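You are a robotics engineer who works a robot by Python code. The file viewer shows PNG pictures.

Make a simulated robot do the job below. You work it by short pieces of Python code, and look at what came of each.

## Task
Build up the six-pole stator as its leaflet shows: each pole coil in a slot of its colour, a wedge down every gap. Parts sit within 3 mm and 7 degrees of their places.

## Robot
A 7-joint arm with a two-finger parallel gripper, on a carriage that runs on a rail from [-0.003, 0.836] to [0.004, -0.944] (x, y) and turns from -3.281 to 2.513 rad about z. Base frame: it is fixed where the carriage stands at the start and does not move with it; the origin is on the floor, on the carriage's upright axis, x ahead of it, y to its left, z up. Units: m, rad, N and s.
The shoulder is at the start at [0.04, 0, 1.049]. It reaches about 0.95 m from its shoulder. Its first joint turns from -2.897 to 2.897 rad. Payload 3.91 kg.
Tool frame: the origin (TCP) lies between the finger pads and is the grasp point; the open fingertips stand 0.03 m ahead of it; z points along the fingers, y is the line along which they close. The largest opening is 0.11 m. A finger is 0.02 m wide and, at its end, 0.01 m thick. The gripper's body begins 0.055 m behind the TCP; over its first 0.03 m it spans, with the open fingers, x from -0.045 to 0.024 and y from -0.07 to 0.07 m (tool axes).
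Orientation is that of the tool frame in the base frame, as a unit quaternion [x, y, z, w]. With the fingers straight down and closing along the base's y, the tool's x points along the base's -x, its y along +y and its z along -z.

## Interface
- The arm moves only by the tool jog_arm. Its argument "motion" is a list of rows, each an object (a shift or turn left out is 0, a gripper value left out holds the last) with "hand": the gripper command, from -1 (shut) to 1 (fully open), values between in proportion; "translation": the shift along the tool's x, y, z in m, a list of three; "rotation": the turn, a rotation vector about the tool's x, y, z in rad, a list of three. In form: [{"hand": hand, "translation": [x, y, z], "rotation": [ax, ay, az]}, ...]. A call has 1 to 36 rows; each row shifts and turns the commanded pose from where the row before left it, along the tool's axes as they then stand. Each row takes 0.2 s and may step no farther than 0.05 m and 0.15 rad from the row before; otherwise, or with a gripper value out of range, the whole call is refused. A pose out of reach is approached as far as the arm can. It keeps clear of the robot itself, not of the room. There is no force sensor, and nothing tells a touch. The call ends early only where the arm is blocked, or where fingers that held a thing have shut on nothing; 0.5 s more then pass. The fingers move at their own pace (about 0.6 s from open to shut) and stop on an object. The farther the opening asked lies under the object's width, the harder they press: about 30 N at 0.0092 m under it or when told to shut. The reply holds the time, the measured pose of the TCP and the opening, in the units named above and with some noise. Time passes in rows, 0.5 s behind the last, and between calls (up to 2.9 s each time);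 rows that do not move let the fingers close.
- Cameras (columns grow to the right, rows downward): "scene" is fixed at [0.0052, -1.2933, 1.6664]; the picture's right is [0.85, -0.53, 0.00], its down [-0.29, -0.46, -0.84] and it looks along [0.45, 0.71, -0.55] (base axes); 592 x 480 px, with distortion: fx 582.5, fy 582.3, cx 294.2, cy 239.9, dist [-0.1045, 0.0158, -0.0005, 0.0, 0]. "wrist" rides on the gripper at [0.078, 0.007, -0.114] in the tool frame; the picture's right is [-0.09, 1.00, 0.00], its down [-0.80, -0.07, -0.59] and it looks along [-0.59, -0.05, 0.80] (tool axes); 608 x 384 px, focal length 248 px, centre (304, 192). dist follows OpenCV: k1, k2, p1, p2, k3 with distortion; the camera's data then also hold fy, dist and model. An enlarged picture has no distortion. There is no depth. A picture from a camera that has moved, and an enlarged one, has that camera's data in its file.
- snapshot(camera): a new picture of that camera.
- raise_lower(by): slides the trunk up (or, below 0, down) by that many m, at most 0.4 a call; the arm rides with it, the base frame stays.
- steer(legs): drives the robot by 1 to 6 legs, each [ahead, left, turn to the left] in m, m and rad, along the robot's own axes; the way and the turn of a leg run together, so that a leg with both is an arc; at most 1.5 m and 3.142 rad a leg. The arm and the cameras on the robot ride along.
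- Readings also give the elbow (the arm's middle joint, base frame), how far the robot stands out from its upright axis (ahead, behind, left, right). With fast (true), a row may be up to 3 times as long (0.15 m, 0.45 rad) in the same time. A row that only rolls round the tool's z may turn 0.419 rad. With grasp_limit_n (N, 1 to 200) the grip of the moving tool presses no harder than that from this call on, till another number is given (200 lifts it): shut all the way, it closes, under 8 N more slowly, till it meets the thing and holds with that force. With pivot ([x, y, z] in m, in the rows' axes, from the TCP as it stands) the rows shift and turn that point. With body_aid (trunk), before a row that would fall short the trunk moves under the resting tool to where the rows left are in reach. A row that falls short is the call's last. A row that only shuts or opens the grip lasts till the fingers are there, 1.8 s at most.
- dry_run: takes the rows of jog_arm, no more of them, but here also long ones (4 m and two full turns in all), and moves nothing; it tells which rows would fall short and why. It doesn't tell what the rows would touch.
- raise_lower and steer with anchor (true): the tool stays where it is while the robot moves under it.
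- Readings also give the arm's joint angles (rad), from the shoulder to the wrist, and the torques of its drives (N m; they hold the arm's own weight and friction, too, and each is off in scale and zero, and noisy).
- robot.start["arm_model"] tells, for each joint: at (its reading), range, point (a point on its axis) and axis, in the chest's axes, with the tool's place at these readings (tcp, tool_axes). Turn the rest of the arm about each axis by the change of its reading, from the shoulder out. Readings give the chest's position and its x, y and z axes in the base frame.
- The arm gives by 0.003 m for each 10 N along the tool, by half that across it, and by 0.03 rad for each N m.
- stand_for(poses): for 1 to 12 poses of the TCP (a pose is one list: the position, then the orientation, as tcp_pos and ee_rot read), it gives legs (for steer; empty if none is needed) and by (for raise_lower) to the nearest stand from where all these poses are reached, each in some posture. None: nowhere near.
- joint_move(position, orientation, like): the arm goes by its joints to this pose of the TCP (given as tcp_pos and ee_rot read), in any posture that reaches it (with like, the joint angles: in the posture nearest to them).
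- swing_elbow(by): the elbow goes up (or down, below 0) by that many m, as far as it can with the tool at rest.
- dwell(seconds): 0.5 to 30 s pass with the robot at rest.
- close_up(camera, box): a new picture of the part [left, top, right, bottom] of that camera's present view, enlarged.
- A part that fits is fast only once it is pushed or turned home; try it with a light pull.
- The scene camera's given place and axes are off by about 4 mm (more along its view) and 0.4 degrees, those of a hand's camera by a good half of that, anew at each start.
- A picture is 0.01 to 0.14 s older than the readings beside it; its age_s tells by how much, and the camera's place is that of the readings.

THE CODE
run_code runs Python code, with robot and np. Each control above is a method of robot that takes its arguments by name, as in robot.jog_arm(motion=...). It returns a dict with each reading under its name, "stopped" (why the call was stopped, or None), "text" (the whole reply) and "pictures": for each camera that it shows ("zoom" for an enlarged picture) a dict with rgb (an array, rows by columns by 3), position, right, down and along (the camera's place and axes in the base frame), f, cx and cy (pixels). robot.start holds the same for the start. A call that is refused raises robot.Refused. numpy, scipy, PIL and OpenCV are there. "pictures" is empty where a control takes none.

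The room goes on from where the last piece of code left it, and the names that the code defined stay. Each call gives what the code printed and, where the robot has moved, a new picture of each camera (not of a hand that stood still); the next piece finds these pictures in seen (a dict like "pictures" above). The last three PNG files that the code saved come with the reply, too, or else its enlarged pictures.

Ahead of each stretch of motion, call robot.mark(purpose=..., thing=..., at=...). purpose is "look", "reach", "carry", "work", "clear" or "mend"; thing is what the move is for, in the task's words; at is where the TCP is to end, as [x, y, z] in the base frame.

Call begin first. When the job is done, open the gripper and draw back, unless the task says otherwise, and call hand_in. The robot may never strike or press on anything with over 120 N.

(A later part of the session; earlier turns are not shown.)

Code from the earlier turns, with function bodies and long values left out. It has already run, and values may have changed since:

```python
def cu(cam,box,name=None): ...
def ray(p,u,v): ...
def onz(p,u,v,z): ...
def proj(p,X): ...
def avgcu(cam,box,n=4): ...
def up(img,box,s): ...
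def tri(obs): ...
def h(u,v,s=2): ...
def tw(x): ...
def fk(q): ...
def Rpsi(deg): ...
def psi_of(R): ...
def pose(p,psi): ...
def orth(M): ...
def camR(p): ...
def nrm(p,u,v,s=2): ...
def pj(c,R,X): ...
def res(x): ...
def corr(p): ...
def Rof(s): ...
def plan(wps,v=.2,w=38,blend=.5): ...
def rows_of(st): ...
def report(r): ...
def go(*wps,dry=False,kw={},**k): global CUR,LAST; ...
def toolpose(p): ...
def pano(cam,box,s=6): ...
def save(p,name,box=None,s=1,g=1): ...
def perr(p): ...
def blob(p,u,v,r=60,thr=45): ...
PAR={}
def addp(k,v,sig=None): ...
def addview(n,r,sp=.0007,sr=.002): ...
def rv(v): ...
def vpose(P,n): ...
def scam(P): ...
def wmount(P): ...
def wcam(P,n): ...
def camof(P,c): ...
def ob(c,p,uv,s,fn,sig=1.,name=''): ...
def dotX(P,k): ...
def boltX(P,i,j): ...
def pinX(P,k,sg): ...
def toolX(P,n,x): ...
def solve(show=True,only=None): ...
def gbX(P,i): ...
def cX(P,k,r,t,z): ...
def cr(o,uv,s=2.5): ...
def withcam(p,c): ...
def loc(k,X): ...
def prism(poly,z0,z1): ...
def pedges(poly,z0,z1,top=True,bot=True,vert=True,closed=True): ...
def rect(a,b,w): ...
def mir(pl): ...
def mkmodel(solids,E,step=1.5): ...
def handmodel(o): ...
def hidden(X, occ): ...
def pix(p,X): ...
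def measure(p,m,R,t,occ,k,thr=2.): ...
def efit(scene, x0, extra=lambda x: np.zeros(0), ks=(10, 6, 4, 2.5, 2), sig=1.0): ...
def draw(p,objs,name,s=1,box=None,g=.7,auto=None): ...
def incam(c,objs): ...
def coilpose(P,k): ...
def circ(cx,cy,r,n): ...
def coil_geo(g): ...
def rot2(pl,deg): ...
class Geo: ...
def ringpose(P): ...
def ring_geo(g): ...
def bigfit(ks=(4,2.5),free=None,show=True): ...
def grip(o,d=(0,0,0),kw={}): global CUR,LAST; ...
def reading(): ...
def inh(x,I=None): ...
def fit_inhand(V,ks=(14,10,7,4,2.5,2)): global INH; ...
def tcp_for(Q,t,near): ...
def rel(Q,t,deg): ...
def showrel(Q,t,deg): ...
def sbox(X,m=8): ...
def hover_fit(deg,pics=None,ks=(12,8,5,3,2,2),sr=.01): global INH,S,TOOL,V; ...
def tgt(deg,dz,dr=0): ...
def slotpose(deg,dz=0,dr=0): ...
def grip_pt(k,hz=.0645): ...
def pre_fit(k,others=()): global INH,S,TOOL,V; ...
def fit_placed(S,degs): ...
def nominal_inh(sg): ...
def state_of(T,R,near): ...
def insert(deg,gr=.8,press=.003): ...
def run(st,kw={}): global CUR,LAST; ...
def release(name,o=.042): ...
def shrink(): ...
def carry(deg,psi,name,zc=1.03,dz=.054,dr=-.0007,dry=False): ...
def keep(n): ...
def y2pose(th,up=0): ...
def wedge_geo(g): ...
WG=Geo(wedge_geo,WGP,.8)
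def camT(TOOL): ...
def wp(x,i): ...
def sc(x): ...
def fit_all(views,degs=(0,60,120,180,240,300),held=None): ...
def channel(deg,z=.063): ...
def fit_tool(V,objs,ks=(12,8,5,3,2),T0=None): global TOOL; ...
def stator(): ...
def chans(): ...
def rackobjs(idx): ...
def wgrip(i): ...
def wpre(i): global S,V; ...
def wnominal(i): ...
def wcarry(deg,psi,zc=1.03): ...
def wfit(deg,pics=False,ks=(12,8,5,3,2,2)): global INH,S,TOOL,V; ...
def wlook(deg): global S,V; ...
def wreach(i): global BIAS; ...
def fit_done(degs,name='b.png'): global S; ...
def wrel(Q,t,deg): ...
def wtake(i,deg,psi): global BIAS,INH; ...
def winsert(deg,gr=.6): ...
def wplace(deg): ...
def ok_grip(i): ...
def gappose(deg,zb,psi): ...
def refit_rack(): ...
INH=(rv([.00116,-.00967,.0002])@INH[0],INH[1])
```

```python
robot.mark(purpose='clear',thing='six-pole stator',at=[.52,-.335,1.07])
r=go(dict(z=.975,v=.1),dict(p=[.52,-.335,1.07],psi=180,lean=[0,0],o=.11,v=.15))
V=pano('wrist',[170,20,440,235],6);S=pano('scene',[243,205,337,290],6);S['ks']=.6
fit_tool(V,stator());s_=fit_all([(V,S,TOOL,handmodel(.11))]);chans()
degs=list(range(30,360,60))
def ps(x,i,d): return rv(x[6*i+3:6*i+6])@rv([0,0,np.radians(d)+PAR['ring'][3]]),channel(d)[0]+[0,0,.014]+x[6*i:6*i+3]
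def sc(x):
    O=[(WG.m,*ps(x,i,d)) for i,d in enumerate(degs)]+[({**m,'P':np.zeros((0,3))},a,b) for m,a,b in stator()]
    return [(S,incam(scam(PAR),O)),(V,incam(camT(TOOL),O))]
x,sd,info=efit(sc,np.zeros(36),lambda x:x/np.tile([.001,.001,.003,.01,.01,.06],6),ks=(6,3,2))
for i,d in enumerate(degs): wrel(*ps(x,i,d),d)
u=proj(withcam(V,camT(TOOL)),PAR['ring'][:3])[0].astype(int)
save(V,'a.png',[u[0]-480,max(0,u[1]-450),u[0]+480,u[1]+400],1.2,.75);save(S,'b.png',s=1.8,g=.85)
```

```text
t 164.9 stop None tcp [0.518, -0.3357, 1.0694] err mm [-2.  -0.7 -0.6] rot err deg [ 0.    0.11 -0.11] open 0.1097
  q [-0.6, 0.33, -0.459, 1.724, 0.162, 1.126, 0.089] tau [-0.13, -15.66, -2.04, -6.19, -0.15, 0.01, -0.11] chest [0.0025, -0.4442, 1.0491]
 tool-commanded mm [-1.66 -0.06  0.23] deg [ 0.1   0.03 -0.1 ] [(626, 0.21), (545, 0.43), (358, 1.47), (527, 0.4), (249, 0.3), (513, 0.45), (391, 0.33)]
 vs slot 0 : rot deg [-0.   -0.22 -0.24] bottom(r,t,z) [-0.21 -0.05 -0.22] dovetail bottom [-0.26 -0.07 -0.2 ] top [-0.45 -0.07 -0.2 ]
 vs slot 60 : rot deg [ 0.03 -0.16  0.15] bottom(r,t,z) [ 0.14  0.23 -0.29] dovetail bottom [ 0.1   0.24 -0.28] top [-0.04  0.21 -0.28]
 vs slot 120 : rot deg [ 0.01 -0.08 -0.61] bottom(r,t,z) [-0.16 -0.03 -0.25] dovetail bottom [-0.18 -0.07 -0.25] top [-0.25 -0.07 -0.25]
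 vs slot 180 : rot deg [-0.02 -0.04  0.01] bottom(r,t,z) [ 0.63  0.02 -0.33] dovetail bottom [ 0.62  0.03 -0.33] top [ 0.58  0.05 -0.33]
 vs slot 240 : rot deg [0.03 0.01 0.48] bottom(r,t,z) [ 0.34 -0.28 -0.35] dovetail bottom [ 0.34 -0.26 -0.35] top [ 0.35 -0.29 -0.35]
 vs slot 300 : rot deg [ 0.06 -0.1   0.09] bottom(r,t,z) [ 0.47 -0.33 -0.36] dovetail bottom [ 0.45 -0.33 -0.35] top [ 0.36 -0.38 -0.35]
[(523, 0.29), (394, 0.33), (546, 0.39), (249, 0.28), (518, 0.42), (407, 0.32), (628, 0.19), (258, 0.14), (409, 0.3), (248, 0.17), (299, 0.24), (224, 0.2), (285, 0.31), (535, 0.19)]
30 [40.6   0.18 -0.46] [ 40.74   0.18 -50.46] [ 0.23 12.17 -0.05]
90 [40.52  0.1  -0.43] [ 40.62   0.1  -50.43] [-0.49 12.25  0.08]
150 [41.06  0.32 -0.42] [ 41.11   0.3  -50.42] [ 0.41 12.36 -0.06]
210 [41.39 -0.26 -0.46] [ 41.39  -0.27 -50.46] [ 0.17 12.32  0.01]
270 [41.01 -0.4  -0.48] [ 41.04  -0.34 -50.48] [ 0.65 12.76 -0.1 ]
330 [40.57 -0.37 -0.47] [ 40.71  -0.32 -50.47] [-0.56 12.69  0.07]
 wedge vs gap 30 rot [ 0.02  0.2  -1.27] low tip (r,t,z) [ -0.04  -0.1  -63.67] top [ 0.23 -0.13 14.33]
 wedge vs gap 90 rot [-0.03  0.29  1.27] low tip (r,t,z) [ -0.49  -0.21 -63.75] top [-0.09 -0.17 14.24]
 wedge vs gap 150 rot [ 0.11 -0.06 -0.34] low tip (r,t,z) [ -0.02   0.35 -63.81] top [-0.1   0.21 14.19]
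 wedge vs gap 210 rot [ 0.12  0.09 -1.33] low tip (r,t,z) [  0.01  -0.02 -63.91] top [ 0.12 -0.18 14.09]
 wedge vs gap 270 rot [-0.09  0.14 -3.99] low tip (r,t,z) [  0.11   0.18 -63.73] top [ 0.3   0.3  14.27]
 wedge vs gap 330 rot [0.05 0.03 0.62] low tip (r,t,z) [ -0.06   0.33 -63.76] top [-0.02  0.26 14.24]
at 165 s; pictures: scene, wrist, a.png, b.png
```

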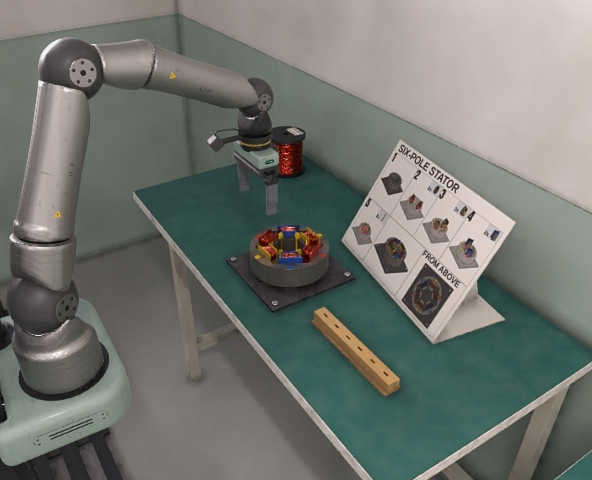

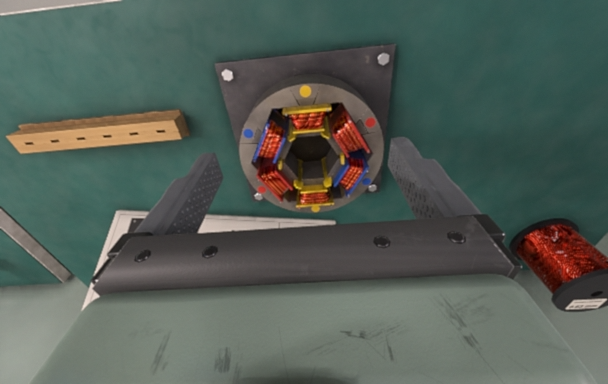

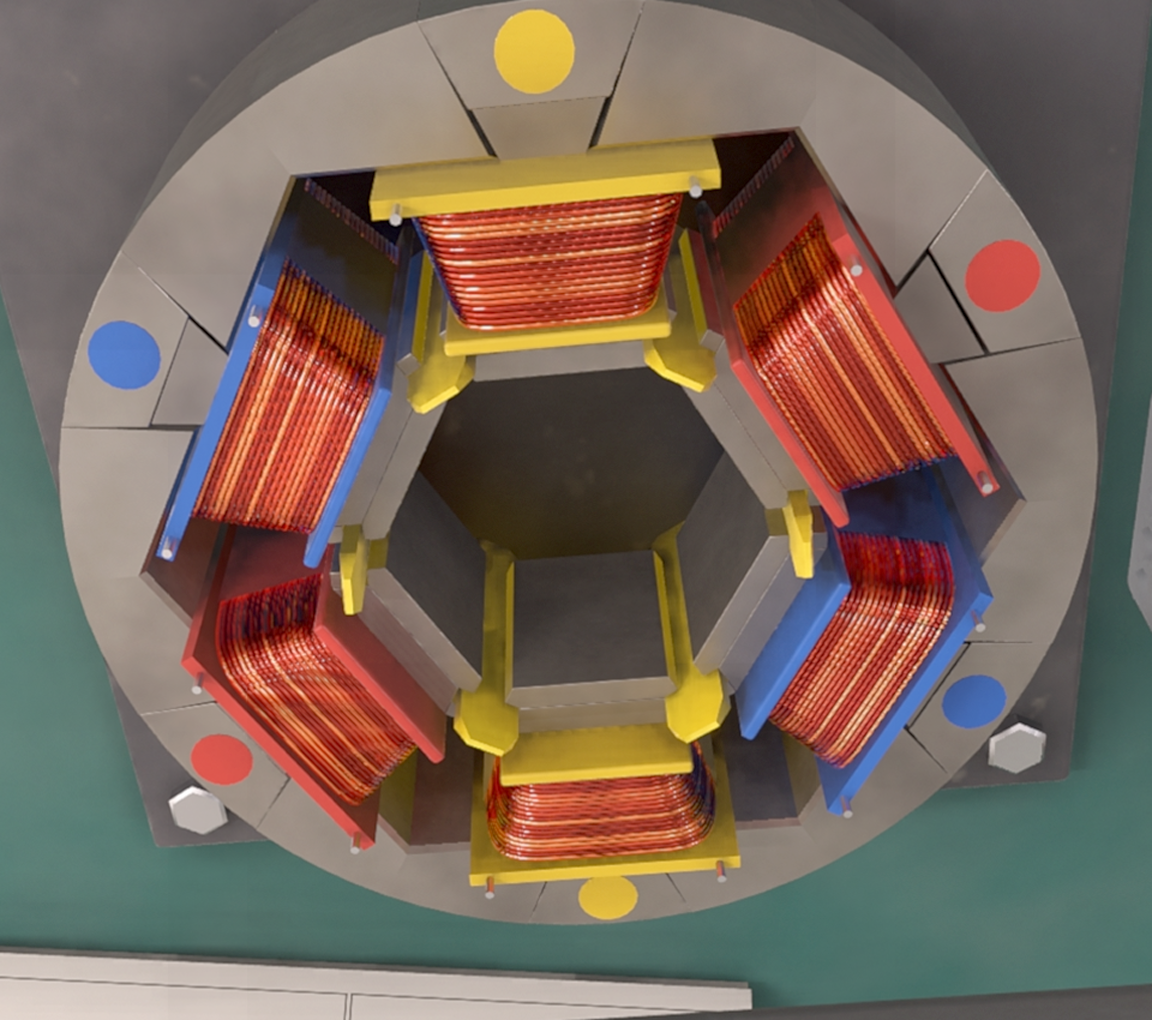

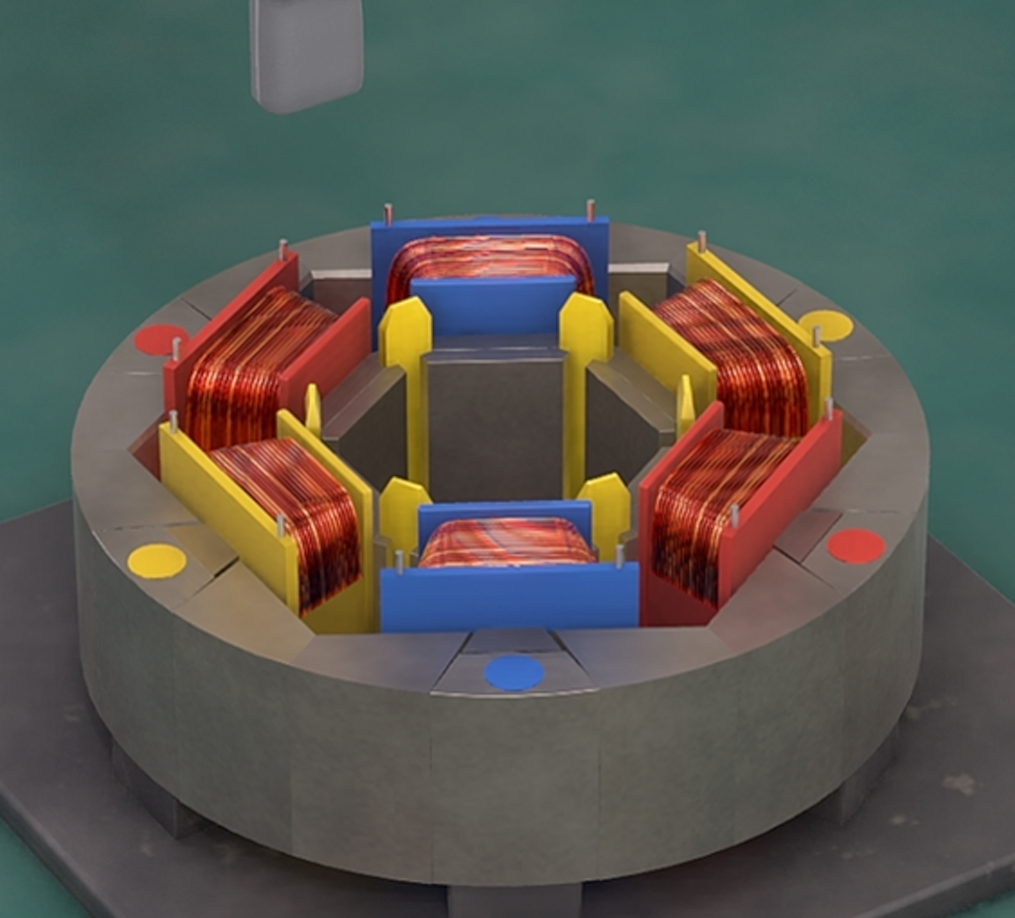

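Request:
hand_in()

```text
Handed in.
```

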